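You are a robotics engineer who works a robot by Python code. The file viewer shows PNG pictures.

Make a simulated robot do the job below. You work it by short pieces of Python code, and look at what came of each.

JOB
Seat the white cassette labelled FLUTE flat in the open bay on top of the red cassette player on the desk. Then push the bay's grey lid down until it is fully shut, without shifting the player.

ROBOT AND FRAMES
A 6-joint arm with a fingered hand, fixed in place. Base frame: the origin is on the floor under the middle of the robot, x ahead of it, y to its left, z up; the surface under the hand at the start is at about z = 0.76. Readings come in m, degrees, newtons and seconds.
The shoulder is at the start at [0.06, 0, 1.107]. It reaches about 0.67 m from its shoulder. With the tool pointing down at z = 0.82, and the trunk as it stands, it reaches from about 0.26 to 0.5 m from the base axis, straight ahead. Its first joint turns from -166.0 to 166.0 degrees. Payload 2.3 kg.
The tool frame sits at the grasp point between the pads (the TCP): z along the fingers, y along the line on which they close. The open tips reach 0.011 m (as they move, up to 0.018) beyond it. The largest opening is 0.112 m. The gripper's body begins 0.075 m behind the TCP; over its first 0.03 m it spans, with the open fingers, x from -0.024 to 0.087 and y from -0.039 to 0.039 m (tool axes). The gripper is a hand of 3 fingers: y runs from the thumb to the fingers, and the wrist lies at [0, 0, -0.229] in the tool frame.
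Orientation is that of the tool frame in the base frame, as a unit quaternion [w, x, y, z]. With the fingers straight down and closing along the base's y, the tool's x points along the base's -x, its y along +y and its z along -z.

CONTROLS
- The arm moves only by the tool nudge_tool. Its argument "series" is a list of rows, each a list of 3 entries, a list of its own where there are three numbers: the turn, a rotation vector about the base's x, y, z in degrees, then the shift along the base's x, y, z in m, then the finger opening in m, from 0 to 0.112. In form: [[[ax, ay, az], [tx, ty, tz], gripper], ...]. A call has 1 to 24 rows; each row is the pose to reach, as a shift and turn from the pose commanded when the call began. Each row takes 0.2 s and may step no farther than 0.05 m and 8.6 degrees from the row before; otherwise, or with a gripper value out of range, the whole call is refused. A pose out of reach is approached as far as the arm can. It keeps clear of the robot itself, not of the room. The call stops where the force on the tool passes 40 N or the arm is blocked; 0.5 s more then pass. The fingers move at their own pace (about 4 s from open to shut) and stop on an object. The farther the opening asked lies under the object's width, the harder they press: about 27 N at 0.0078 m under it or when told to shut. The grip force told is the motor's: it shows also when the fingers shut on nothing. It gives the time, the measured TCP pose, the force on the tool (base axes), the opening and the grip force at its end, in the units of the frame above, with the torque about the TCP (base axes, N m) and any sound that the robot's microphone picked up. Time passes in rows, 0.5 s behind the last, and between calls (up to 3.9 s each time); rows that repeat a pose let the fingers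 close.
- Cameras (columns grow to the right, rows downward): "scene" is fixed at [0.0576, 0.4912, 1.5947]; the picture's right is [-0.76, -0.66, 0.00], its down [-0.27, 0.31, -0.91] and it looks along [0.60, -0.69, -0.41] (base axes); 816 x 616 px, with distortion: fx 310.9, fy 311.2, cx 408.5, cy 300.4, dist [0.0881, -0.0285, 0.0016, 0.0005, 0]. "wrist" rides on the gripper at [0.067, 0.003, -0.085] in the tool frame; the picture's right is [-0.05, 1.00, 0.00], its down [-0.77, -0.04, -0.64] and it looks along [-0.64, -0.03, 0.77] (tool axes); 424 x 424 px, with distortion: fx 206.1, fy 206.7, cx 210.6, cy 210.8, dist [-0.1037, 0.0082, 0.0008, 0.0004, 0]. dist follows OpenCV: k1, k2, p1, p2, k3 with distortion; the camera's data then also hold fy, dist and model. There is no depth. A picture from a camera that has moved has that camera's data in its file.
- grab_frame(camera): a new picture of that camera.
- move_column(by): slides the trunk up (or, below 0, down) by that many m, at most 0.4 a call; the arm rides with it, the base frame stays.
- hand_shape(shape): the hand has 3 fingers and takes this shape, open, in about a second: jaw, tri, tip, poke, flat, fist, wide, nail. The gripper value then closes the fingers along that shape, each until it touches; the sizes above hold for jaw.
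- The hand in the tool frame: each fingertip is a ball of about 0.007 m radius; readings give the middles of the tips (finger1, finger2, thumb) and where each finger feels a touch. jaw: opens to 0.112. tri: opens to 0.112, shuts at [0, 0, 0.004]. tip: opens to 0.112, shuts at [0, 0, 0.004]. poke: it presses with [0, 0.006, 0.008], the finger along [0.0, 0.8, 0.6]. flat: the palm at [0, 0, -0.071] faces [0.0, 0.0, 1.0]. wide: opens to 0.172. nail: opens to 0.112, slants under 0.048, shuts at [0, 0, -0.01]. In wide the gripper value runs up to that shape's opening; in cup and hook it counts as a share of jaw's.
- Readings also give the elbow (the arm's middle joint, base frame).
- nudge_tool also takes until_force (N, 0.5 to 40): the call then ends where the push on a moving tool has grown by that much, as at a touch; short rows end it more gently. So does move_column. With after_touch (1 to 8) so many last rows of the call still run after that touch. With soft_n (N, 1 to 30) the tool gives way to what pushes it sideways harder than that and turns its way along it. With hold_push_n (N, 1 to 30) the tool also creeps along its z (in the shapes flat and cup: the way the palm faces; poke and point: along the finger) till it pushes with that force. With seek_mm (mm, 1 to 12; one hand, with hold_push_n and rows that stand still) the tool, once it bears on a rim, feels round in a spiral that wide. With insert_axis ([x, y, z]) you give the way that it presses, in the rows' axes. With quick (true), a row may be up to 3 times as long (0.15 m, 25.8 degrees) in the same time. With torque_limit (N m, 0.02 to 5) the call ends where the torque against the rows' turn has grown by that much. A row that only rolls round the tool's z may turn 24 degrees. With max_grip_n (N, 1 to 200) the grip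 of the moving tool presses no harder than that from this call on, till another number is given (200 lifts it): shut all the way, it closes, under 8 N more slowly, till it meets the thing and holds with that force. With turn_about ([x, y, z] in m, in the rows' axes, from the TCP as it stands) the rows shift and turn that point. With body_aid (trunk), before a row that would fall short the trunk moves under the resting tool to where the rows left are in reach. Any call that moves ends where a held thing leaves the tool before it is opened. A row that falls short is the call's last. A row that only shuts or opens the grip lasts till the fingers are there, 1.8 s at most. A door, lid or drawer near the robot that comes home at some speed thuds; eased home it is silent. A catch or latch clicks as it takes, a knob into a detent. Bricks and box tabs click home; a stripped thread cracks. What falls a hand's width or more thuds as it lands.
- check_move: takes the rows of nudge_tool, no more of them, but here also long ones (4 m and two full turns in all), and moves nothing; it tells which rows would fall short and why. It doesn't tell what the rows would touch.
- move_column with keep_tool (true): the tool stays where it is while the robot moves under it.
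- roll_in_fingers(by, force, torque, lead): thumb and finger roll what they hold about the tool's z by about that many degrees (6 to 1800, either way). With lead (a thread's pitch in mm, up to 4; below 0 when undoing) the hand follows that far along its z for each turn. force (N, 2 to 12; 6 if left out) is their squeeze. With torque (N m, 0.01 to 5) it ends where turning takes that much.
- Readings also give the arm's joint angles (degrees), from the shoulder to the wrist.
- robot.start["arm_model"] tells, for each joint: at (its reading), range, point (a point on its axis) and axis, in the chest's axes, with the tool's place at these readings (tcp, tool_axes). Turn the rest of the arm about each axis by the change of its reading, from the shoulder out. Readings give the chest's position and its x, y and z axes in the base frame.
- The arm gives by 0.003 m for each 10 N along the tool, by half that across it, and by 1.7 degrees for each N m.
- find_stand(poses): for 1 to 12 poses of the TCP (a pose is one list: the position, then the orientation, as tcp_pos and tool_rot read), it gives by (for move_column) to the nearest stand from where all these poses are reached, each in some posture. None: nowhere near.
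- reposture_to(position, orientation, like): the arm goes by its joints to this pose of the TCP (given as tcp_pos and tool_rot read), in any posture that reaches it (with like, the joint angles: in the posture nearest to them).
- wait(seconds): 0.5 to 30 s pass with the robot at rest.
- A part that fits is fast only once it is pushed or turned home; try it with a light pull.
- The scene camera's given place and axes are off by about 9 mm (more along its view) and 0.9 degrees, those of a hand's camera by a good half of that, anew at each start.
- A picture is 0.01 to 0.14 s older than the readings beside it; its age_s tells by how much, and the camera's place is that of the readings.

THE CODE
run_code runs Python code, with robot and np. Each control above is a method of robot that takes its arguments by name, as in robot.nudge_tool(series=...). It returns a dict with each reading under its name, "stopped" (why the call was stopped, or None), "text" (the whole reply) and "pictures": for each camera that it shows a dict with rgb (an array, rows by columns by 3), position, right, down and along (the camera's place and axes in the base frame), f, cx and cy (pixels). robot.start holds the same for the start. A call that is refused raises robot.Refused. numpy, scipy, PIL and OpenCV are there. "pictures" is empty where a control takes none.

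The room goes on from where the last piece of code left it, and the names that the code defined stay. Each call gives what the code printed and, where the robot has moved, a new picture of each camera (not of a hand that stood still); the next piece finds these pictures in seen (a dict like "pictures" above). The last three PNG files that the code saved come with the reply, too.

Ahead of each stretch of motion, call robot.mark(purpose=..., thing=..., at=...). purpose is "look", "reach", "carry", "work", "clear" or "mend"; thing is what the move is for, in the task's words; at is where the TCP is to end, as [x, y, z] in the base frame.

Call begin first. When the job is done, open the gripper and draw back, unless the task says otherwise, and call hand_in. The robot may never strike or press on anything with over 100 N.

Request:
begin()

```text
The code runs in /workdir/runs/start0.
time_s: 0.0
tcp_pos: [0.3211, 0.0903, 1.2082]
tool_rot: [0.0, 0.0, 1.0, 0.001]
force: [-0.2, 0.0, 0.2]
ft_torque: [-0.06, 0.01, 0.04]
width: 0.1118
gripper_force: 0.0
shape: jaw
fingertips: [[0.0101, 0.0621, 0.0048], [-0.0094, 0.0621, 0.0049], [0.0002, -0.0632, 0.0046]]
joint angles: [-18.6, 18.7, 0.0, 44.2, -70.1, 159.6, -141.5]
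elbow: [0.1565, 0.035, 1.3154]
trunk travel left (down, up): [-0.462, 0.128]
chest position: [0.0005, 0.0023, 1.1055]
chest axes: [[1.0, 0.0, 0.0005], [0.0, 1.0, -0.0014], [-0.0005, 0.0014, 1.0]]
at 0 s; pictures: scene, wrist
```

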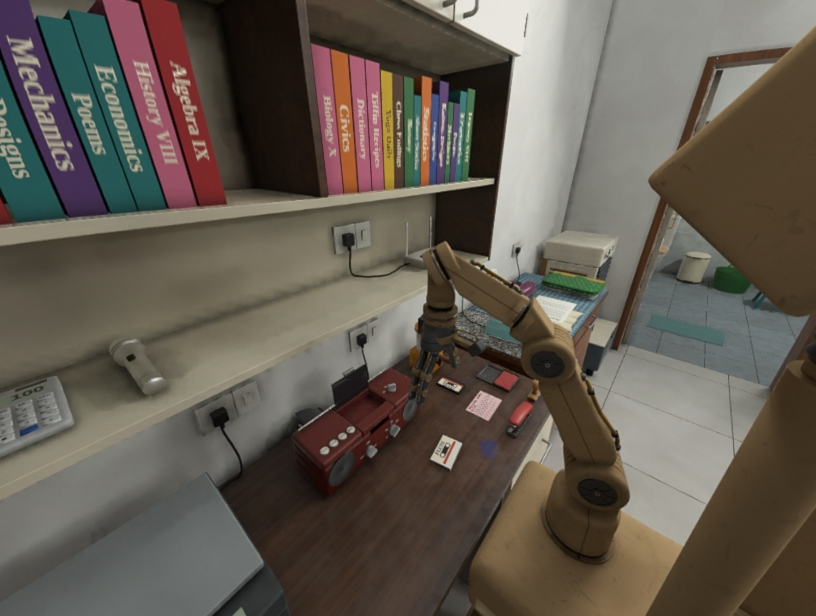

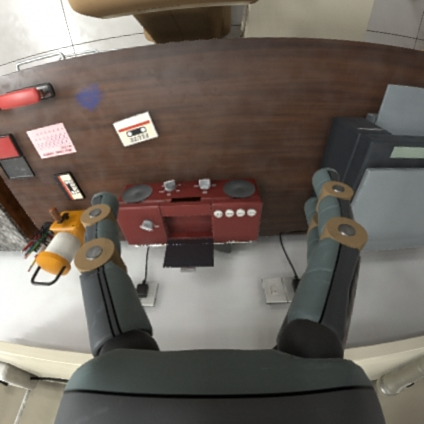

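```python
from PIL import Image
import cv2, pprint
st=robot.start
for k,v in st.items():
    if k!='pictures': print(k, v)
for c,p in st['pictures'].items():
    print(c,{k:v for k,v in p.items() if k!='rgb'})
def crop(p,box,s,name):
    im=Image.fromarray(p['rgb'] if isinstance(p,dict) else p).crop(box)
    im=im.resize((int(im.width*s),int(im.height*s)),Image.LANCZOS); im.save(name)
S0=st['pictures']['scene'];W0=st['pictures']['wrist']
crop(S0,(280,330,560,520),4,'a.png')
crop(W0,(40,90,290,290),5,'b.png')
```

```text
stopped None
text time_s: 0.0
tcp_pos: [0.3211, 0.0903, 1.2082]
tool_rot: [0.0, 0.0, 1.0, 0.001]
force: [-0.2, 0.0, 0.2]
ft_torque: [-0.06, 0.01, 0.04]
width: 0.1118
gripper_force: 0.0
shape: jaw
fingertips: [[0.0101, 0.0621, 0.0048], [-0.0094, 0.0621, 0.0049], [0.0002, -0.0632, 0.0046]]
joint angles: [-18.6, 18.7, 0.0, 44.2, -70.1, 159.6, -141.5]
elbow: [0.1565, 0.035, 1.3154]
trunk travel left (down, up): [-0.462, 0.128]
chest position: [0.0005, 0.0023, 1.1055]
chest axes: [[1.0, 0.0, 0.0005], [0.0, 1.0, -0.0014], [-0.0005, 0.0014, 1.0]]
time_s 0.0
tcp_pos [0.3211, 0.0903, 1.2082]
tool_rot [0.0, 0.0, 1.0, 0.001]
force [-0.2, 0.0, 0.2]
ft_torque [-0.06, 0.01, 0.04]
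width 0.1118
gripper_force 0.0
shape jaw
fingertips [[0.0101, 0.0621, 0.0048], [-0.0094, 0.0621, 0.0049], [0.0002, -0.0632, 0.0046]]
joint angles [-18.6, 18.7, 0.0, 44.2, -70.1, 159.6, -141.5]
elbow [0.1565, 0.035, 1.3154]
trunk travel left (down, up) [-0.462, 0.128]
chest position [0.0005, 0.0023, 1.1055]
chest axes [[1.0, 0.0, 0.0005], [0.0, 1.0, -0.0014], [-0.0005, 0.0014, 1.0]]
arm_model {'at': [-18.64, 18.7, 0.0, 44.23, -70.1, 159.62, -141.51], 'range': [[-164.0, 164.0], [-84.0, 118.0], [0.0, 0.0], [2.0, 147.0], [-164.0, 164.0], [-164.0, 164.0], [-172.0, 172.0]], 'point': [[0.0605, -0.0014, -0.1412], [0.0606, -0.0016, 0.0001], [0.0815, 0.0054, 0.0651], [0.1572, 0.0307, 0.2072], [0.2013, 0.0455, 0.2646], [0.3225, 0.0863, 0.33], [0.3226, 0.0866, 0.26]], 'axis': [[-0.0005, 0.0014, -1.0], [-0.3197, 0.9475, 0.0015], [0.0, 0.0, 0.0], [-0.3197, 0.9475, 0.0015], [0.844, 0.284, 0.455], [0.6785, 0.5408, -0.4971], [0.0012, 0.0042, -1.0]], 'slides': [False, False, False, False, False, False, False], 'tcp': [0.3228, 0.0872, 0.1012], 'tool_axes': [[-1.0, 0.0004, -0.0012], [0.0004, 1.0, 0.0042], [0.0012, 0.0042, -1.0]]}
scene {'position': array([0.0576, 0.4912, 1.5947]), 'right': array([-0.7557, -0.655 ,  0.    ]), 'down': array([-0.2705,  0.3121, -0.9108]), 'along': array([ 0.5965, -0.6882, -0.413 ]), 'f': 310.9, 'cx': 408.5, 'cy': 300.4, 'fy': 311.2, 'dist': array([ 0.0881, -0.0285,  0.0016,  0.0005,  0.    ]), 'model': 'radial', 'age_s': 0.058}
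wrist {'position': array([0.2545, 0.0943, 1.293 ]), 'right': array([0.0467, 0.9989, 0.0011]), 'down': array([ 0.77  , -0.0368,  0.637 ]), 'along': array([ 0.6363, -0.0289, -0.7709]), 'f': 206.1, 'cx': 210.6, 'cy': 210.8, 'fy': 206.7, 'dist': array([-0.1037,  0.0082,  0.0008,  0.0004,  0.    ]), 'model': 'radial', 'age_s': 0.038}
at 0 s; pictures: a.png, b.png
```

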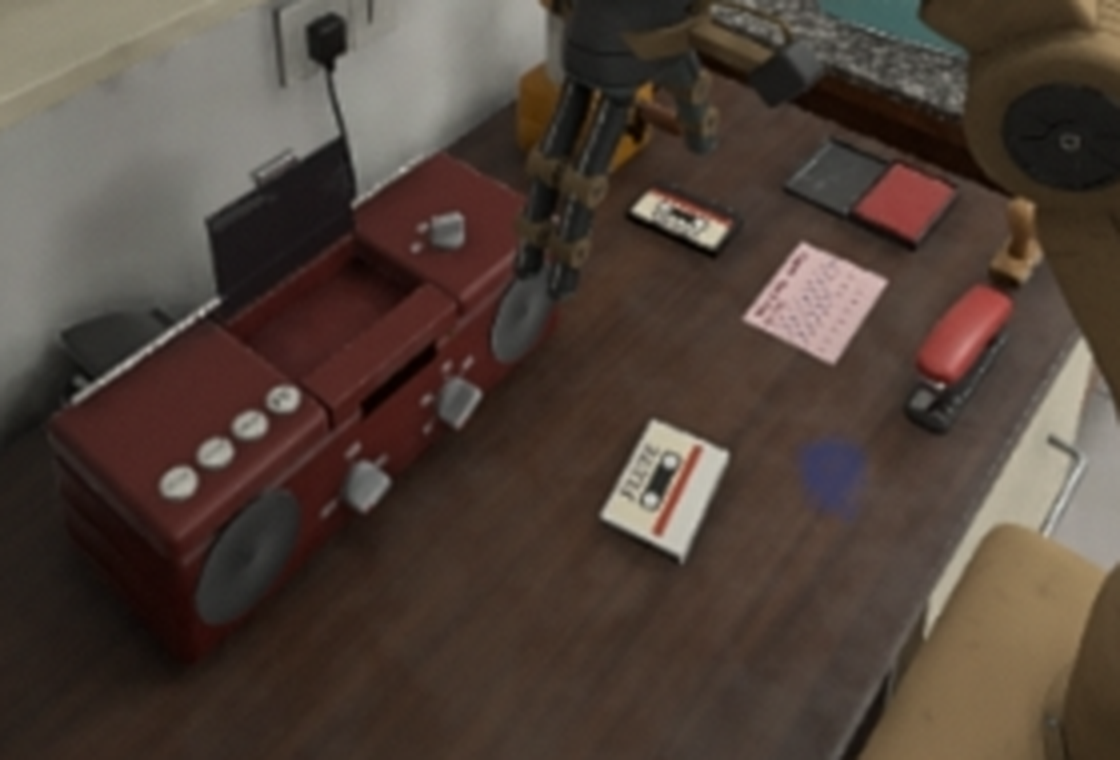

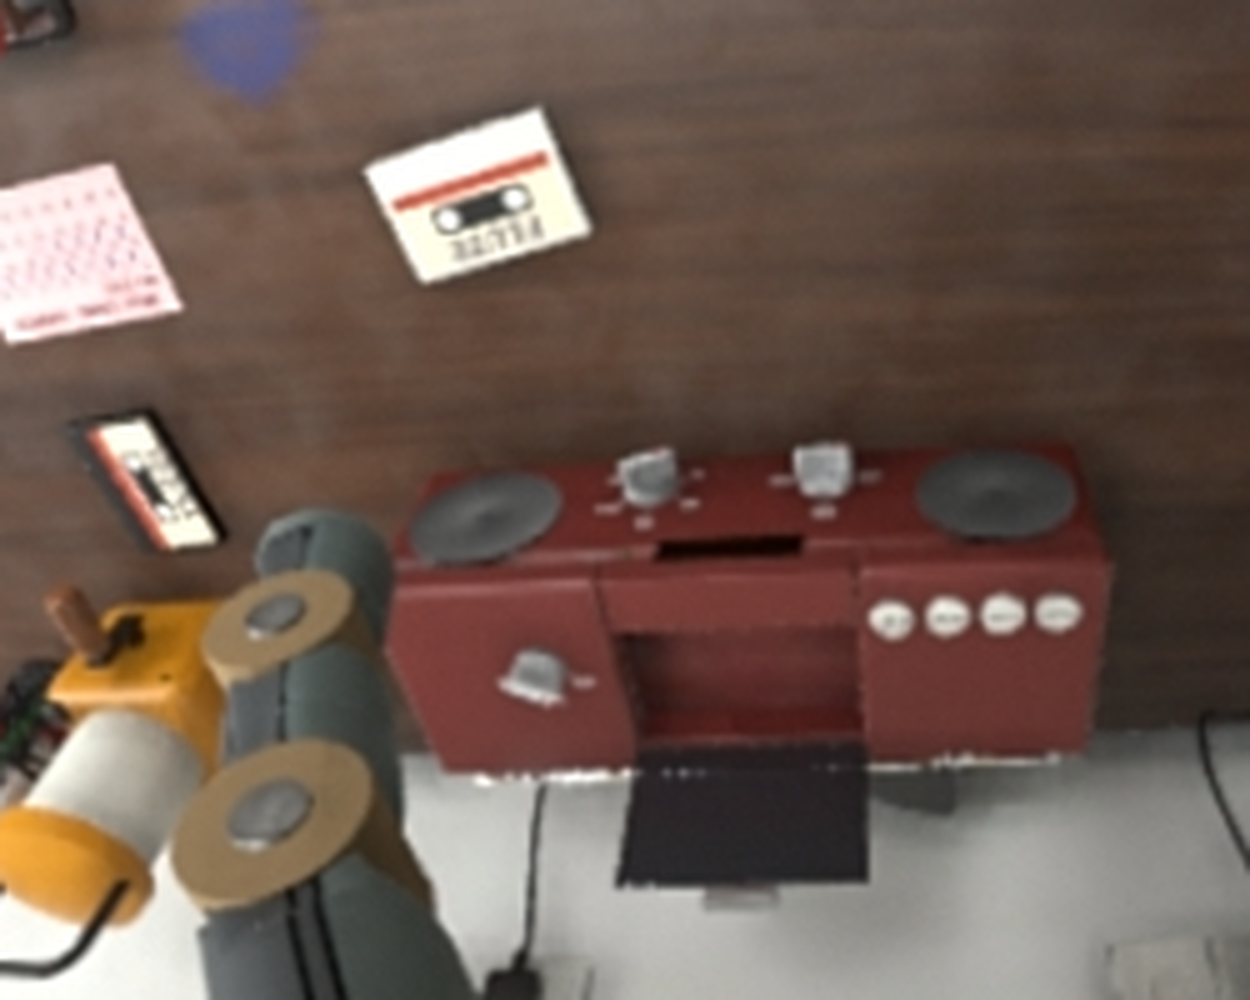

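```python
from scipy.spatial.transform import Rotation as Rot
from scipy.optimize import least_squares
np.set_printoptions(precision=4,suppress=True)
def K(p): return np.array([[p['f'],0,p['cx']],[0,p['fy'],p['cy']],[0,0,1.]])
def Rc(p): return np.array([p['right'],p['down'],p['along']]).T
def ray(p,uv):
    x=cv2.undistortPointsIter(np.array([[uv]],float),K(p),np.array(p['dist']),None,None,(cv2.TERM_CRITERIA_COUNT|cv2.TERM_CRITERIA_EPS,100,1e-9))[0,0]
    d=Rc(p)@np.array([x[0],x[1],1]); return np.array(p['position']),d/np.linalg.norm(d)
def onz(p,uv,z):
    o,d=ray(p,uv); return o+d*(z-o[2])/d[2]
def proj(p,X):
    X=np.atleast_2d(X); Y=(X-p['position'])@Rc(p)
    return cv2.projectPoints(Y.reshape(-1,1,3),np.zeros(3),np.zeros(3),K(p),np.array(p['dist']))[0].reshape(-1,2)
def tri(obs):
    A=np.zeros((3,3));b=np.zeros(3);rs=[]
    for p,uv in obs:
        o,d=ray(p,uv);M=np.eye(3)-np.outer(d,d);A+=M;b+=M@o;rs.append((o,M))
    X=np.linalg.solve(A,b);return X,[round(float(np.linalg.norm(M@(X-o))),4) for o,M in rs]
def avg(cam,n=8):
    fs=[robot.grab_frame(camera=cam)['pictures'][cam] for i in range(n)]
    p=dict(fs[-1]);p['rgb']=np.clip(np.mean([f['rgb'].astype(float) for f in fs],0)+.5,0,255).astype(np.uint8)
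    print('noise',np.std(fs[0]['rgb'].astype(float)-fs[1]['rgb']))
    return p
def uc(box,s,u,v): return (box[0]+(u+.5)/s-.5, box[1]+(v+.5)/s-.5)
try:
    ray(S0,(1,1))
except Exception as e:
    print(e)
    def ray(p,uv):
        k1,k2,p1,p2,k3=p['dist'];xd=(uv[0]-p['cx'])/p['f'];yd=(uv[1]-p['cy'])/p['fy'];x,y=xd,yd
        for i in range(100):
            r2=x*x+y*y;rad=1+k1*r2+k2*r2*r2+k3*r2**3
            x,y=(xd-2*p1*x*y-p2*(r2+2*x*x))/rad,(yd-p1*(r2+2*y*y)-2*p2*x*y)/rad
        d=Rc(p)@np.array([x,y,1]); return np.array(p['position']),d/np.linalg.norm(d)
sb=(280,330);wb=(40,90)
pairs={'c_far_left':((601,515),(592,232)),'c_far_right':((654,419),(423,283)),'c_near_right':((729,452),(364,172)),'c_near_left':((682,555),(541,110)),
'lid_top_l':((207,219),(868,881)),'lid_top_r':((343,135),(617,886)),'bay_fl':((303,385),(858,625)),'bay_fr':((424,283),(612,632)),
'btn1':((177,483),(1058,613)),'btn4':((283,399),(891,620)),'top_bl':((50,417),(1087,757)),'top_br':((443,153),(440,772)),'pinkA':((804,242),(8,343)),'pinkB':((741,318),(184,308)),'pinkC':((834,364),(112,164))}
for k,(a,b) in pairs.items(): print(k,*tri([(S0,uc(sb,4,*a)),(W0,uc(wb,5,*b))]))
S0a=avg('scene');W0a=avg('wrist')
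crop(S0a,(285,350,435,500),8,'a.png')
crop(W0a,(100,165,280,285),7,'b.png')
crop(W0a,(0,0,424,424),2.5,'c.png')
```

```text
c_far_left [ 0.4264 -0.0379  0.8038] [0.0072, 0.0072]
c_far_right [ 0.4413 -0.1239  0.8144] [0.0067, 0.0067]
c_near_right [ 0.3826 -0.1342  0.8184] [0.0051, 0.0051]
c_near_left [ 0.3661 -0.049   0.8072] [0.0059, 0.0059]
lid_top_l [0.7172 0.0777 0.9739] [0.0088, 0.0088]
lid_top_r [ 0.7232 -0.0602  0.9694] [0.0091, 0.0091]
bay_fl [0.6118 0.0793 0.8872] [0.0073, 0.0073]
bay_fr [ 0.623  -0.056   0.8766] [0.0099, 0.0099]
btn1 [0.6115 0.1844 0.8858] [0.0086, 0.0086]
btn4 [0.6116 0.0967 0.8865] [0.0087, 0.0087]
top_bl [0.7247 0.2103 0.8855] [0.0085, 0.0085]
top_br [ 0.7457 -0.1999  0.8628] [0.0084, 0.0084]
pinkA [ 0.4081 -0.2721  0.9119] [0.0023, 0.0023]
pinkB [ 0.428  -0.225   0.8525] [0.0067, 0.0067]
pinkC [ 0.3572 -0.2388  0.8434] [0.0025, 0.0025]
noise 1.0826440378162612
noise 3.6326844601053843
at 0 s; pictures: a.png, b.png, c.png
```

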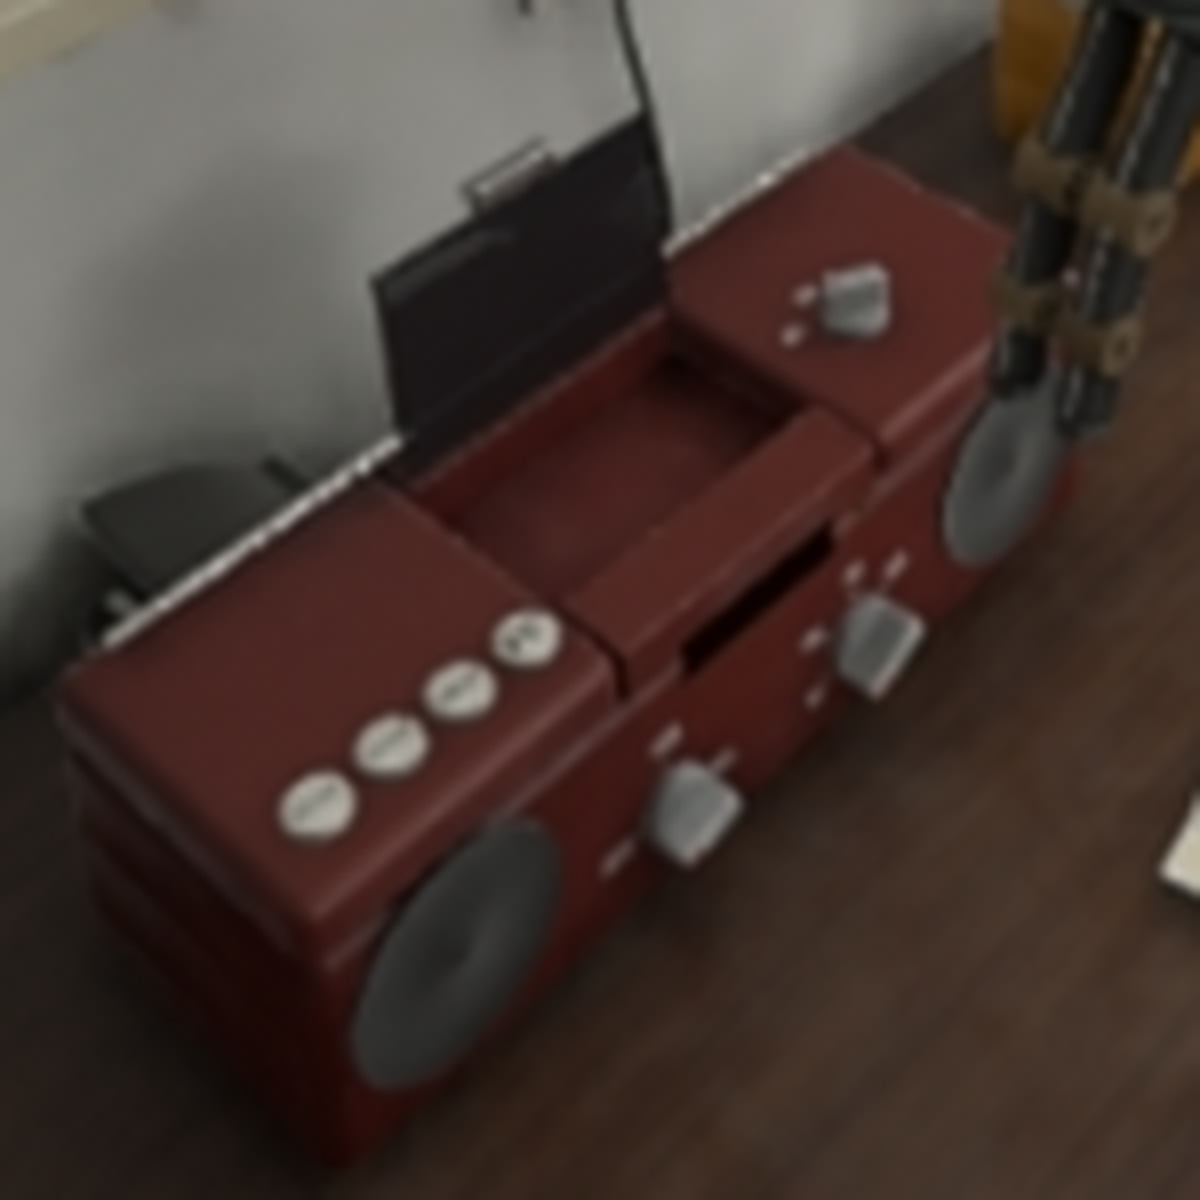

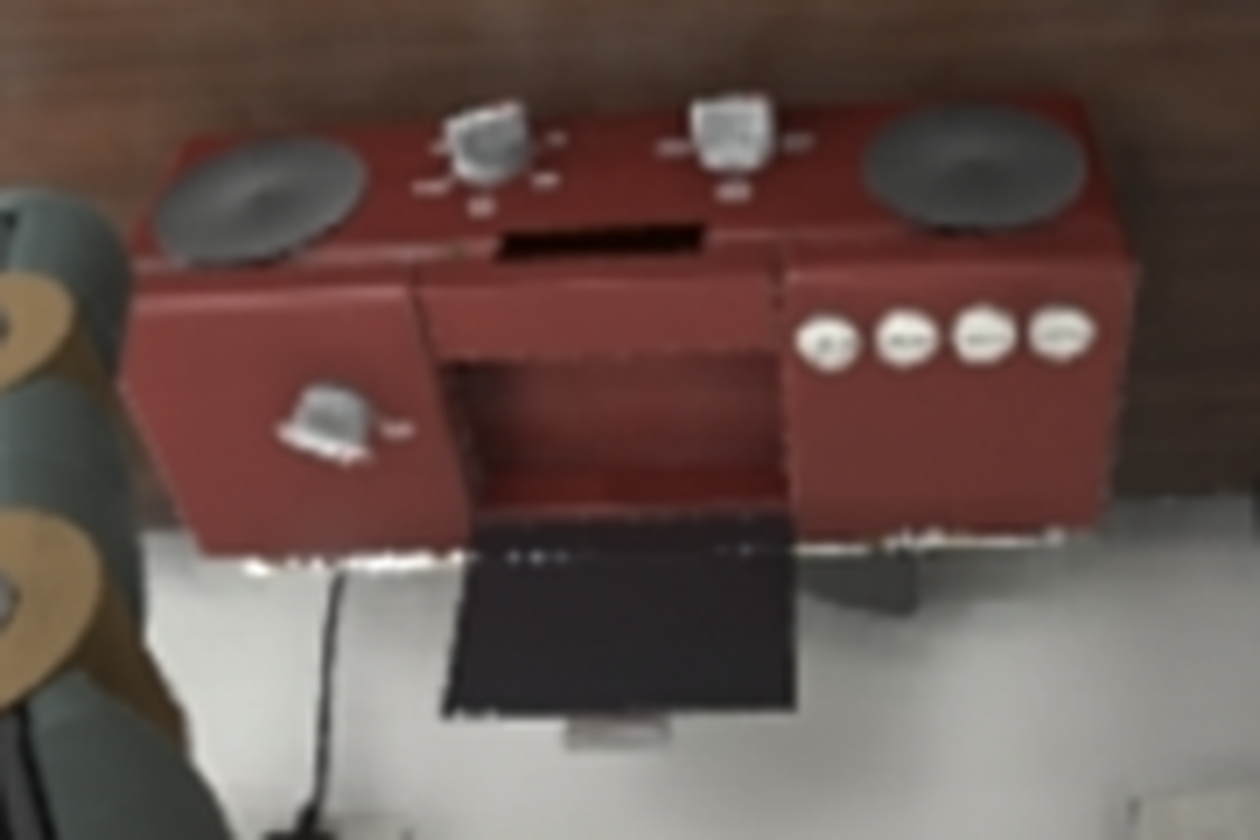

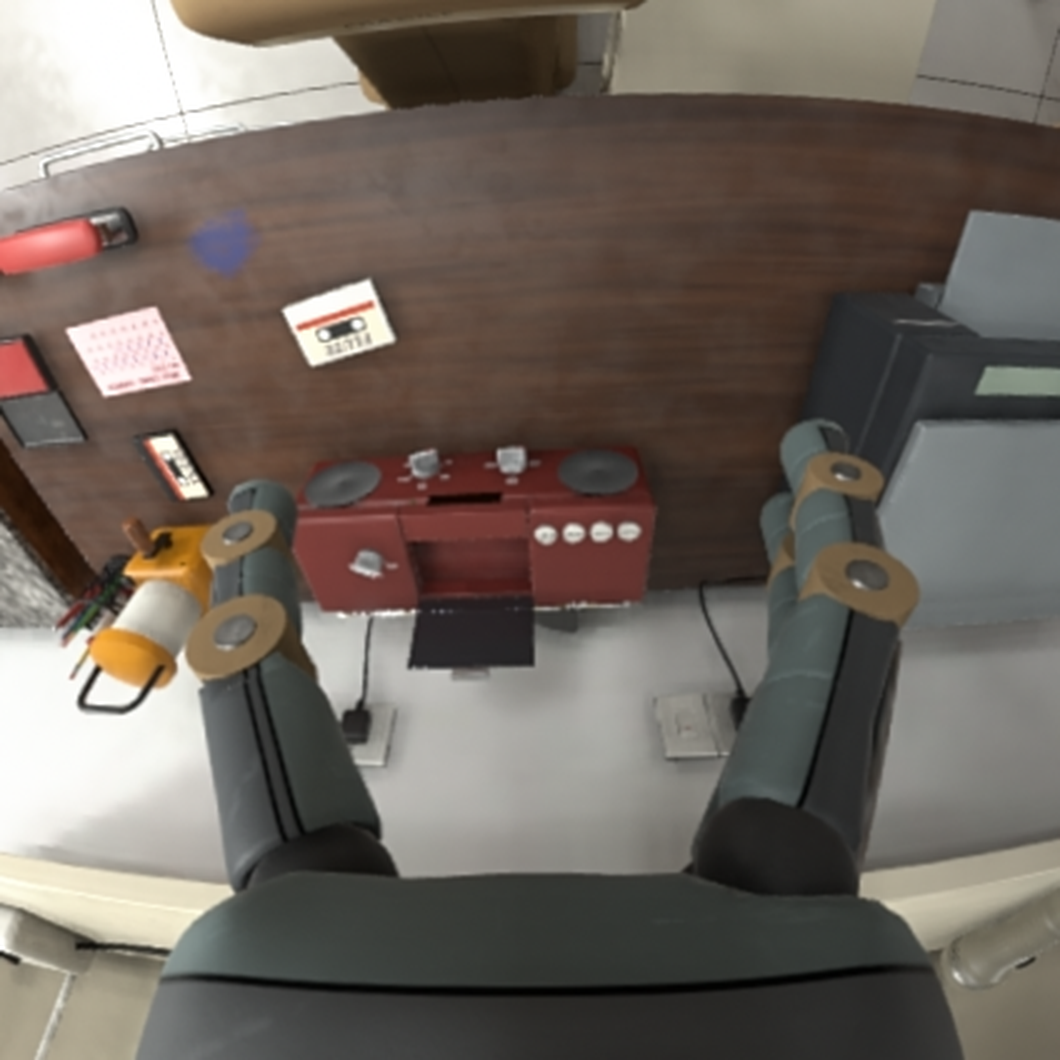

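```python
for k in ['c_far_left','c_far_right','c_near_right','c_near_left']:
    a,b=pairs[k]; print(k,onz(S0,uc(sb,4,*a),.772),onz(W0,uc(wb,5,*b),.772))
wb2=(100,165);sb2=(285,350)
print('bottom', onz(W0,uc(wb2,7,185,138),.76), onz(W0,uc(wb2,7,1080,95),.76), onz(S0,uc(sb2,8,340,1170),.76))
print('desk edge', [onz(W0,uc((0,0),2.5,*q),.76) for q in [(100,160),(600,96),(1000,115),(720,585),(305,600)]])
def adj(p,x):
    q=dict(p);R=Rot.from_rotvec(x[:3]).as_matrix()@Rc(p)
    q['right'],q['down'],q['along']=R.T;q['position']=np.array(p['position'])+x[3:6];return q
P={k:(uc(sb,4,*a),uc(wb,5,*b)) for k,(a,b) in pairs.items()}
P['btn1']=(uc(sb2,8,318,805),uc(wb2,7,1062,333));P['btn4']=(uc(sb2,8,526,638),uc(wb2,7,828,343))
P['spk_l']=(uc(sb2,8,455,955),uc(wb2,7,975,167))
P['lid_top_l']=(uc(sb2,8,376,282),uc(wb2,7,795,709));P['lid_top_r']=(uc(sb2,8,648,112),uc(wb2,7,443,716))
P['plug_r']=((361.5,339.5),uc((0,0),2.5,356,725))
P['blue']=(uc(sb,4,833,472),uc((0,0),2.5,223,243))
Z={'c_far_left':.772,'c_far_right':.772,'c_near_right':.772,'c_near_left':.772,'pinkA':.76,'pinkB':.76,'pinkC':.76,'blue':.76}
ks=list(P)
def res(x):
    s=adj(S0,x[:6]);w=adj(W0,x[6:12]);dz=x[12];X=x[13:].reshape(-1,3);r=[x[:3]/.009,x[3:6]/.006,x[6:9]/.005,x[9:12]/.003,[dz/.005]]
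    r.append((proj(s,X)-np.array([P[k][0] for k in ks])).ravel()/.6);r.append((proj(w,X)-np.array([P[k][1] for k in ks])).ravel()/.6)
    r.append([(X[i,2]-Z[k]-dz)/.001 for i,k in enumerate(ks) if k in Z])
    return np.concatenate(r)
x0=np.r_[np.zeros(13),np.array([tri([(S0,P[k][0]),(W0,P[k][1])])[0] for k in ks]).ravel()]
so=least_squares(res,x0,loss='soft_l1');print(so.cost,so.x[:13])
for k,X in zip(ks,so.x[13:].reshape(-1,3)):print(k,X)
Sx=so.x[:6];S1=adj(S0,so.x[:6]);W1=adj(W0,so.x[6:12])
# shelf edge
for z in (1.1,1.15,1.2,1.25):
    print(z,onz(S1,(0,487),z),onz(S1,(200,393),z),onz(S1,(400,298),z),onz(W1,uc((0,0),2.5,100,890),z),onz(W1,uc((0,0),2.5,950,885),z))
```

```text
c_far_left [ 0.4489 -0.0578  0.772 ] [ 0.43   -0.0485  0.772 ]
c_far_right [ 0.4693 -0.1559  0.772 ] [ 0.4506 -0.1452  0.772 ]
c_near_right [ 0.4068 -0.1691  0.772 ] [ 0.3902 -0.159   0.772 ]
c_near_left [ 0.3856 -0.0709  0.772 ] [ 0.3684 -0.062   0.772 ]
bottom [ 0.5761 -0.1817  0.76  ] [0.5745 0.2093 0.76  ] [0.5972 0.2033 0.76  ]
desk edge [array([ 0.2313, -0.3034,  0.76  ]), array([0.231 , 0.1567, 0.76  ]), array([0.2256, 0.5292, 0.76  ]), array([0.8193, 0.3586, 0.76  ]), array([ 0.8229, -0.2776,  0.76  ])]
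3.5787553116784543 [ 0.0052  0.0098 -0.0027 -0.0029 -0.0004 -0.0028 -0.0007 -0.0014  0.0001
  0.0007  0.0001  0.0009 -0.0006]
c_far_left [ 0.4322 -0.0493  0.7714]
c_far_right [ 0.4524 -0.1462  0.7714]
c_near_right [ 0.3914 -0.1598  0.7714]
c_near_left [ 0.3701 -0.0626  0.7714]
lid_top_l [0.7049 0.0802 0.9746]
lid_top_r [ 0.7043 -0.0525  0.9752]
bay_fl [0.6081 0.0798 0.8814]
bay_fr [ 0.6195 -0.0563  0.8698]
btn1 [0.6061 0.1849 0.8821]
btn4 [0.608  0.0972 0.8807]
top_bl [0.7182 0.211  0.8827]
top_br [ 0.7248 -0.1871  0.8726]
pinkA [ 0.4691 -0.4235  0.7594]
pinkB [ 0.4606 -0.2979  0.7595]
pinkC [ 0.3758 -0.3049  0.7594]
spk_l [0.5774 0.1588 0.8112]
plug_r [ 0.8306 -0.1457  0.97  ]
blue [ 0.3246 -0.2061  0.7595]
1.1 [0.7751 0.6462 1.1   ] [0.7741 0.3654 1.1   ] [ 0.7809 -0.3051  1.1   ] [ 1.2105 -0.7103  1.1   ] [1.2301 0.7647 1.1   ]
1.15 [0.7019 0.6304 1.15  ] [0.701  0.3782 1.15  ] [ 0.7071 -0.2242  1.15  ] [ 0.9641 -0.5028  1.15  ] [0.9786 0.5918 1.15  ]
1.2 [0.6287 0.6146 1.2   ] [0.6279 0.3909 1.2   ] [ 0.6333 -0.1433  1.2   ] [ 0.7177 -0.2952  1.2   ] [0.7272 0.4189 1.2   ]
1.25 [0.5554 0.5988 1.25  ] [0.5547 0.4037 1.25  ] [ 0.5595 -0.0624  1.25  ] [ 0.4713 -0.0877  1.25  ] [0.4758 0.2461 1.25  ]
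at 0 s; pictures: none, as the robot has not moved
```

```python
am=st['arm_model'];Q0=np.array(am['at']);AP=np.array(am['point']);AX=np.array(am['axis']);RNG=np.array(am['range'])
CH0=np.array(st['chest position']);CHR=np.array(st['chest axes']).T
J=[0,1,3,4,5,6]
def fk(q,dz=0,pts=False):
    R=np.eye(3);t=np.zeros(3);L=[]
    for i in J:
        L.append(R@AP[i]+t)
        Ri=Rot.from_rotvec(AX[i]/np.linalg.norm(AX[i])*np.radians(q[i]-Q0[i])).as_matrix()
        t=t+R@(AP[i]-Ri@AP[i]);R=R@Ri
    p=CHR@(R@np.array(am['tcp'])+t)+CH0+[0,0,dz];RR=CHR@R@np.array(am['tool_axes']).T
    if pts: return p,RR,np.array(L)@CHR.T+CH0+[0,0,dz]
    return p,RR
def ik(p,R,q0,dz=0,lim=True):
    def f(x):
        q=np.zeros(7);q[J]=x;a,b=fk(q,dz)
        return np.r_[(a-p)*1000,np.degrees(Rot.from_matrix(b@R.T).as_rotvec())*3,(x-np.array(q0)[J])*1e-3]
    s=least_squares(f,np.clip(np.array(q0)[J],RNG[J,0]+.01,RNG[J,1]-.01) if lim else np.array(q0)[J],bounds=(RNG[J,0],RNG[J,1]) if lim else (-np.inf,np.inf))
    q=np.zeros(7);q[J]=s.x;return q,np.linalg.norm(s.fun[:6])
def q2R(q): return Rot.from_quat([q[1],q[2],q[3],q[0]]).as_matrix()
def R2q(R): x=Rot.from_matrix(R).as_quat();return [float(x[3]),float(x[0]),float(x[1]),float(x[2])]
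def Rz(a): return Rot.from_euler('z',a,degrees=True).as_matrix()
def Ry(a): return Rot.from_euler('y',a,degrees=True).as_matrix()
def Rx(a): return Rot.from_euler('x',a,degrees=True).as_matrix()
RD=np.diag([1.,-1,-1]) # down, camera on far side
def ori(yaw,tilt,roll=0): return Rz(yaw)@Ry(-tilt)@RD@Rz(roll)
print(fk(Q0))
for dz in (0,-.05,-.09):
  for t in (40,43,45,48,52):
    print(dz,t,*ik(np.array([.655,.013,.865]),ori(0,t),[0,70,0,30,-80,50,60],dz))
for t in (40,43,45,48,52):
    print(t,robot.find_stand(poses=[[.655,.013,.865]+R2q(ori(0,t)),[.41,-.104,.772]+R2q(ori(12,t))])['text'])
for z in (.96,.9,.85,.8):
    print(z,[onz(W1,uc((0,0),2.5,*q),z) for q in [(230,45),(450,18),(630,8)]], onz(S1,(472,570),z),onz(S1,(530,463),z))
```

```text
(array([0.3232, 0.0896, 1.2067]), array([[-1.    ,  0.0004,  0.0017],
       [ 0.0004,  1.    ,  0.0028],
       [-0.0017,  0.0028, -1.    ]]))
0 40 [ -1.5496  91.3134   0.      15.5649 -11.3548  36.9924  83.242 ] 5.782195335542935
0 43 [ -1.5943  92.0135   0.      15.5676 -10.9594  34.1268  84.3795] 0.02669455900924081
0 45 [-1.6157 84.8592  0.     32.2052 -8.9774 20.7916 89.4497] 9.859259487711905e-05
0 48 [ -1.647   81.8434   0.      41.2598 -10.5224  10.3841  96.3204] 0.00011924806802422814
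0 52 [ -1.6639  80.4918   0.      47.6431 -81.7316   1.5067 172.    ] 1.1912615956284873
-0.05 40 [ -1.558   84.663    0.      15.5655 -13.4732  45.6565  80.5201] 2.2628862753658145
-0.05 43 [ -1.5945  76.9323   0.      33.5287 -10.2907  30.7753  85.5206] 8.805586594840164e-05
-0.05 45 [-1.6158 74.1449  0.     40.9524 -9.2079 23.0694 88.4889] 9.784400595756411e-05
-0.05 48 [-1.6472 71.6857  0.     48.6774 -9.486  13.5299 93.6682] 0.00011417930911601071
-0.05 52 [ -1.6854  69.9837   0.      56.0025 -34.2284   2.7956 123.8398] 0.0003274114541072355
-0.09 40 [ -1.5582  79.5423   0.      15.566  -15.0386  51.636   78.6065] 2.463362480595974
-0.09 43 [ -1.5945  71.4682   0.      34.0207 -11.4839  36.5782  83.5655] 8.364979636388864e-05
-0.09 45 [ -1.6159  68.3967   0.      41.897  -10.0313  28.6455  86.3642] 9.30176897534272e-05
-0.09 48 [-1.6474 65.5929  0.     50.1433 -9.1459 18.8652 90.5686] 0.00010565602449864602
-0.09 52 [ -1.6878  63.4789   0.      58.094  -13.6883   7.591  100.8472] 0.00012482629750490876
40 by: None
43 by: None
45 by: None
48 by: None
52 by: -0.1
0.96 [array([ 0.1997, -0.0575,  0.96  ]), array([0.2022, 0.0585, 0.96  ]), array([0.2015, 0.1477, 0.96  ])] [0.1708 0.1916 0.96  ] [ 0.1721 -0.0657  0.96  ]
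0.9 [array([ 0.1898, -0.0847,  0.9   ]), array([0.1927, 0.0521, 0.9   ]), array([0.1919, 0.1573, 0.9   ])] [0.1818 0.1632 0.9   ] [ 0.1832 -0.1186  0.9   ]
0.85 [array([ 0.1815, -0.1075,  0.85  ]), array([0.1847, 0.0467, 0.85  ]), array([0.1839, 0.1653, 0.85  ])] [0.1909 0.1395 0.85  ] [ 0.1925 -0.1626  0.85  ]
0.8 [array([ 0.1732, -0.1302,  0.8   ]), array([0.1768, 0.0414, 0.8   ]), array([0.1758, 0.1733, 0.8   ])] [0.2001 0.1158 0.8   ] [ 0.2018 -0.2067  0.8   ]
at 0 s; pictures: scene, wrist
```

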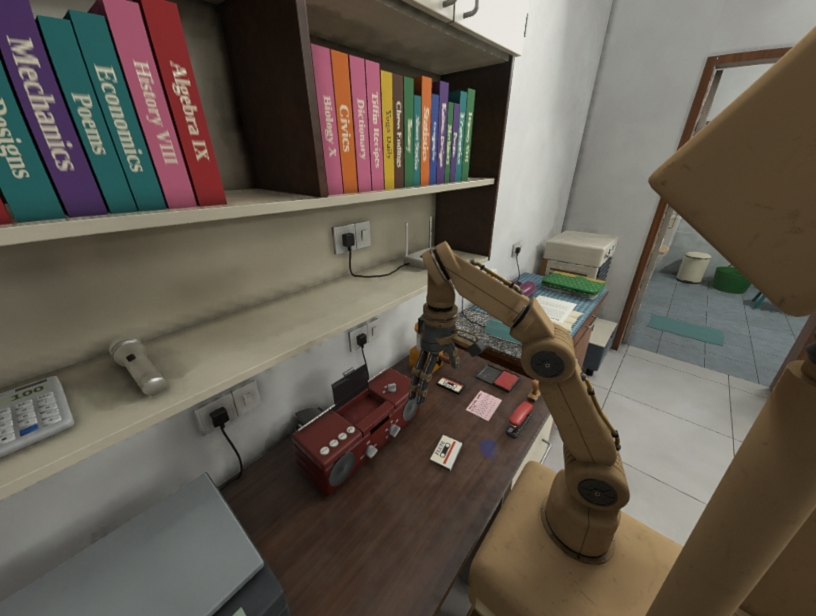

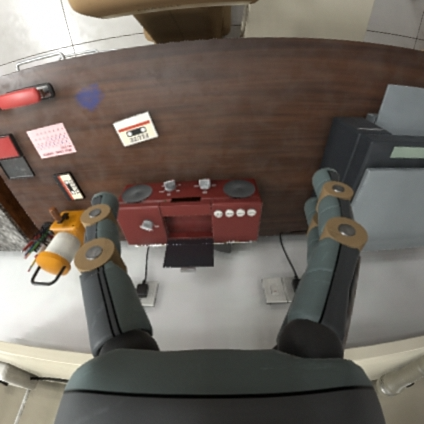

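```python
for t in (40,43,45,46,48,50,52,55):
    print(t,[robot.find_stand(poses=[pp])['text'] for pp in ([.655,.013,.865]+R2q(ori(0,t)),[.645,.013,.865]+R2q(ori(0,t)),[.41,-.104,.772]+R2q(ori(12,t)))])
for x in (.69,.70,.71,.72,.73):
    print(x,[robot.find_stand(poses=[[x,.013,.97]+R2q(ori(0,t))])['text'] for t in (60,70,80,90)])
cp=np.array(st['tcp_pos']);cR=q2R(st['tool_rot'])
def row(p,R,g): return [list(map(float,np.degrees(Rot.from_matrix(R@cR.T).as_rotvec()))),list(map(float,np.array(p)-cp)),float(g)]
for t in (43,46,50):
    r=robot.check_move(series=[row([.4,0,1.05],ori(0,20,90),.112),row([.55,0,.95],ori(0,t),.112),row([.655,.013,.865],ori(0,t),.112)]);print(r['text'])
    r=robot.check_move(series=[row([.4,0,1.05],ori(0,20,-90),.112),row([.55,0,.95],ori(0,t),.112),row([.655,.013,.865],ori(0,t),.112)]);print(r['text'])
```

```text
40 ['by: None', 'by: None', 'by: 0.0']
43 ['by: None', 'by: None', 'by: 0.0']
45 ['by: None', 'by: None', 'by: 0.0']
46 ['by: None', 'by: -0.1', 'by: 0.0']
48 ['by: None', 'by: -0.1', 'by: 0.0']
50 ['by: -0.1', 'by: -0.1', 'by: 0.0']
52 ['by: -0.1', 'by: -0.1', 'by: 0.0']
55 ['by: -0.1', 'by: -0.1', 'by: 0.0']
0.69 ['by: None', 'by: 0.0', 'by: -0.1', 'by: -0.1']
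0.7 ['by: None', 'by: None', 'by: -0.1', 'by: -0.1']
0.71 ['by: None', 'by: None', 'by: None', 'by: None']
0.72 ['by: None', 'by: None', 'by: None', 'by: None']
0.73 ['by: None', 'by: None', 'by: None', 'by: None']
would fall short: row 1, 2, 3 (row 1: joint 6 at its end (1 is at the shoulder); short by 0.036 m and 17.0 degrees; the last pose is in reach with the trunk moved by -0.05 m; with body_aid the robot looks for a place from which the rows are in reach)
fingertips at the last pose, as now bent (base frame): [[0.667, -0.05, 0.868], [0.652, -0.05, 0.854], [0.659, 0.075, 0.862]]
would fall short: row 3 (row 3: joint 4 at its end (1 is at the shoulder); short by 0.057 m and 1.0 degrees; the last pose is in reach with the trunk moved by -0.05 m; with body_aid the robot looks for a place from which the rows are in reach)
fingertips at the last pose, as now bent (base frame): [[0.667, -0.05, 0.868], [0.652, -0.05, 0.854], [0.659, 0.075, 0.862]]
would fall short: row 1, 2, 3 (row 1: joint 6 at its end (1 is at the shoulder); short by 0.036 m and 17.0 degrees; another posture of the arm reaches the last pose; with body_aid the robot looks for a place from which the rows are in reach)
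fingertips at the last pose, as now bent (base frame): [[0.667, -0.05, 0.868], [0.653, -0.05, 0.854], [0.659, 0.075, 0.862]]
would fall short: row 3 (row 3: joint 4 at its end (1 is at the shoulder); short by 0.059 m and 0.0 degrees; another posture of the arm reaches the last pose; with body_aid the robot looks for a place from which the rows are in reach)
fingertips at the last pose, as now bent (base frame): [[0.667, -0.05, 0.868], [0.653, -0.05, 0.854], [0.659, 0.075, 0.862]]
would fall short: row 1, 2, 3 (row 1: joint 6 at its end (1 is at the shoulder); short by 0.036 m and 17.0 degrees; another posture of the arm reaches the last pose; with body_aid the robot looks for a place from which the rows are in reach)
fingertips at the last pose, as now bent (base frame): [[0.666, -0.05, 0.869], [0.653, -0.05, 0.854], [0.659, 0.075, 0.862]]
would fall short: row 2, 3 (row 2: joint 4 at its end (1 is at the shoulder); short by 0.008 m and 4.0 degrees; another posture of the arm reaches the last pose; with body_aid the robot looks for a place from which the rows are in reach)
fingertips at the last pose, as now bent (base frame): [[0.666, -0.05, 0.869], [0.653, -0.05, 0.854], [0.659, 0.075, 0.862]]
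at 0 s; pictures: scene, wrist
```

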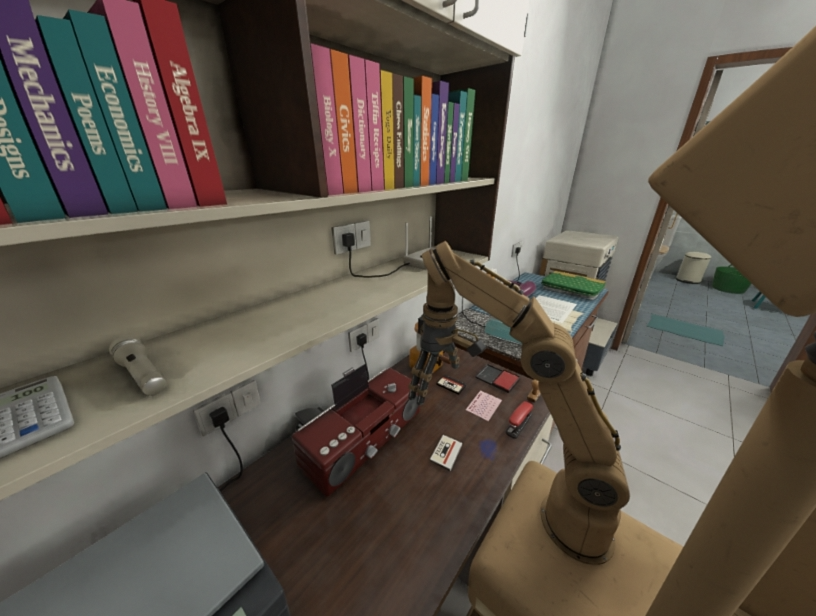

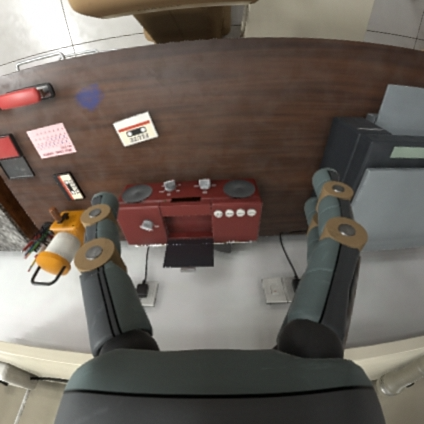

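```python
def allik(p,R,dz):
    out=[]
    for q5 in (-150,-60,30,120):
        for q6 in (-70,70):
            for q7 in (-100,60):
                q,e=ik(np.array(p),R,[10,60,0,80,q5,q6,q7],dz,lim=False)
                q=(q+180)%360-180
                if e<.1 and q[3]>15 and abs(q[0])<90 and not any(np.abs(q-o).max()<1 for o in out): out.append(q)
    return out
for dz in (-.05,-.1,-.15):
    print('dz',dz)
    for nm,p,R in [('pick',[.411,-.104,.771],ori(12.4,45)),('pre',[.411,-.104,.85],ori(12.4,45)),('mid',[.5,-.06,.93],ori(6,45)),('above',[.655,.013,.92],ori(0,45)),('place',[.655,.013,.865],ori(0,45)),('lid',[.705,.013,.98],ori(0,72))]:
        print(nm,[list(np.round(q).astype(int).tolist()) for q in allik(p,R,dz)])
```

```text
dz -0.05
pick [[36, 60, 0, 122, -33, -54, 103], [36, 60, 0, 122, 118, 54, -106]]
pre [[36, 39, 0, 130, 110, 45, -89], [36, 39, 0, 130, -47, -45, 115]]
mid [[16, 29, 0, 114, 105, 19, -41], [16, 29, 0, 114, -65, -19, 148]]
above [[-2, 67, 0, 41, -174, -31, -79], [-2, 67, 0, 41, -11, 31, 85]]
place [[-2, 74, 0, 41, -177, -23, -80], [-2, 74, 0, 41, -9, 23, 88]]
lid [[-2, 68, 0, 48, -171, 9, -103], [-2, 68, 0, 48, 14, -9, 81]]
dz -0.1
pick [[36, 47, 0, 128, -40, -48, 109], [36, 47, 0, 128, 114, 48, -97]]
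pre [[36, 27, 0, 131, 98, 39, -70], [36, 27, 0, 131, -62, -39, 130]]
mid [[16, 21, 0, 110, -106, -19, -170], [16, 21, 0, 110, 65, 19, 1]]
above [[-2, 64, 0, 33, -170, -44, -76], [-2, 64, 0, 33, -13, 44, 81]]
place [[-2, 67, 0, 41, -175, -30, -79], [-2, 67, 0, 41, -10, 30, 86]]
lid [[-2, 62, 0, 46, -80, 2, 170], [-2, 62, 0, 46, 102, -2, -11]]
dz -0.15
pick [[36, 34, 0, 131, 106, 42, -81], [36, 34, 0, 131, -52, -42, 120]]
pre [[36, 16, 0, 129, -83, -37, 154], [36, 16, 0, 129, 78, 37, -45]]
mid [[16, 15, 0, 104, -132, -27, -138], [16, 15, 0, 104, 34, 27, 29]]
above []
place [[-2, 64, 0, 34, -171, -42, -76], [-2, 64, 0, 34, -13, 42, 82]]
lid [[-2, 60, 0, 36, -11, 14, 95], [-2, 60, 0, 36, 176, -14, -79]]
at 0 s; pictures: none, as the robot has not moved
```

```python
robot.mark(purpose="reach",thing="white cassette labelled FLUTE",at=[.411,-.104,.772])
r=robot.move_column(by=-0.12);print(r['text']);last=r
W2=avg('wrist');S2=avg('scene',3)
print({k:v for k,v in W2.items() if k!='rgb'})
crop(W2,(80,190,290,330),6,'a.png');crop(W2,(85,100,165,180),10,'b.png')
```

```text
time_s: 2.0
tcp_pos: [0.3208, 0.0896, 1.0884]
tool_rot: [0.001, 0.0, 1.0, 0.0]
force: [-1.1, 0.1, -0.8]
ft_torque: [-0.02, -0.02, -0.02]
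width: 0.1118
gripper_force: 0.0
shape: jaw
fingertips: [[0.0101, 0.0621, 0.0048], [-0.0094, 0.0621, 0.0049], [0.0002, -0.0632, 0.0046]]
joint angles: [-18.7, 18.6, 0.0, 44.3, -70.4, 159.8, -141.7]
elbow: [0.1553, 0.0337, 1.1965]
trunk travel left (down, up): [-0.342, 0.248]
chest position: [-0.0014, 0.0006, 0.9867]
chest axes: [[1.0, 0.0, 0.0006], [0.0, 1.0, -0.0014], [-0.0006, 0.0014, 1.0]]
noise 4.705754373513259
noise 1.081564875068382
{'position': array([0.254 , 0.0926, 1.1715]), 'right': array([ 0.0463,  0.9989, -0.0004]), 'down': array([ 0.7693, -0.0355,  0.6379]), 'along': array([ 0.6372, -0.0298, -0.7702]), 'f': 206.1, 'cx': 210.6, 'cy': 210.8, 'fy': 206.7, 'dist': array([-0.1037,  0.0082,  0.0008,  0.0004,  0.    ]), 'model': 'radial', 'age_s': 0.042}
at 2 s; pictures: scene, wrist, a.png, b.png
```

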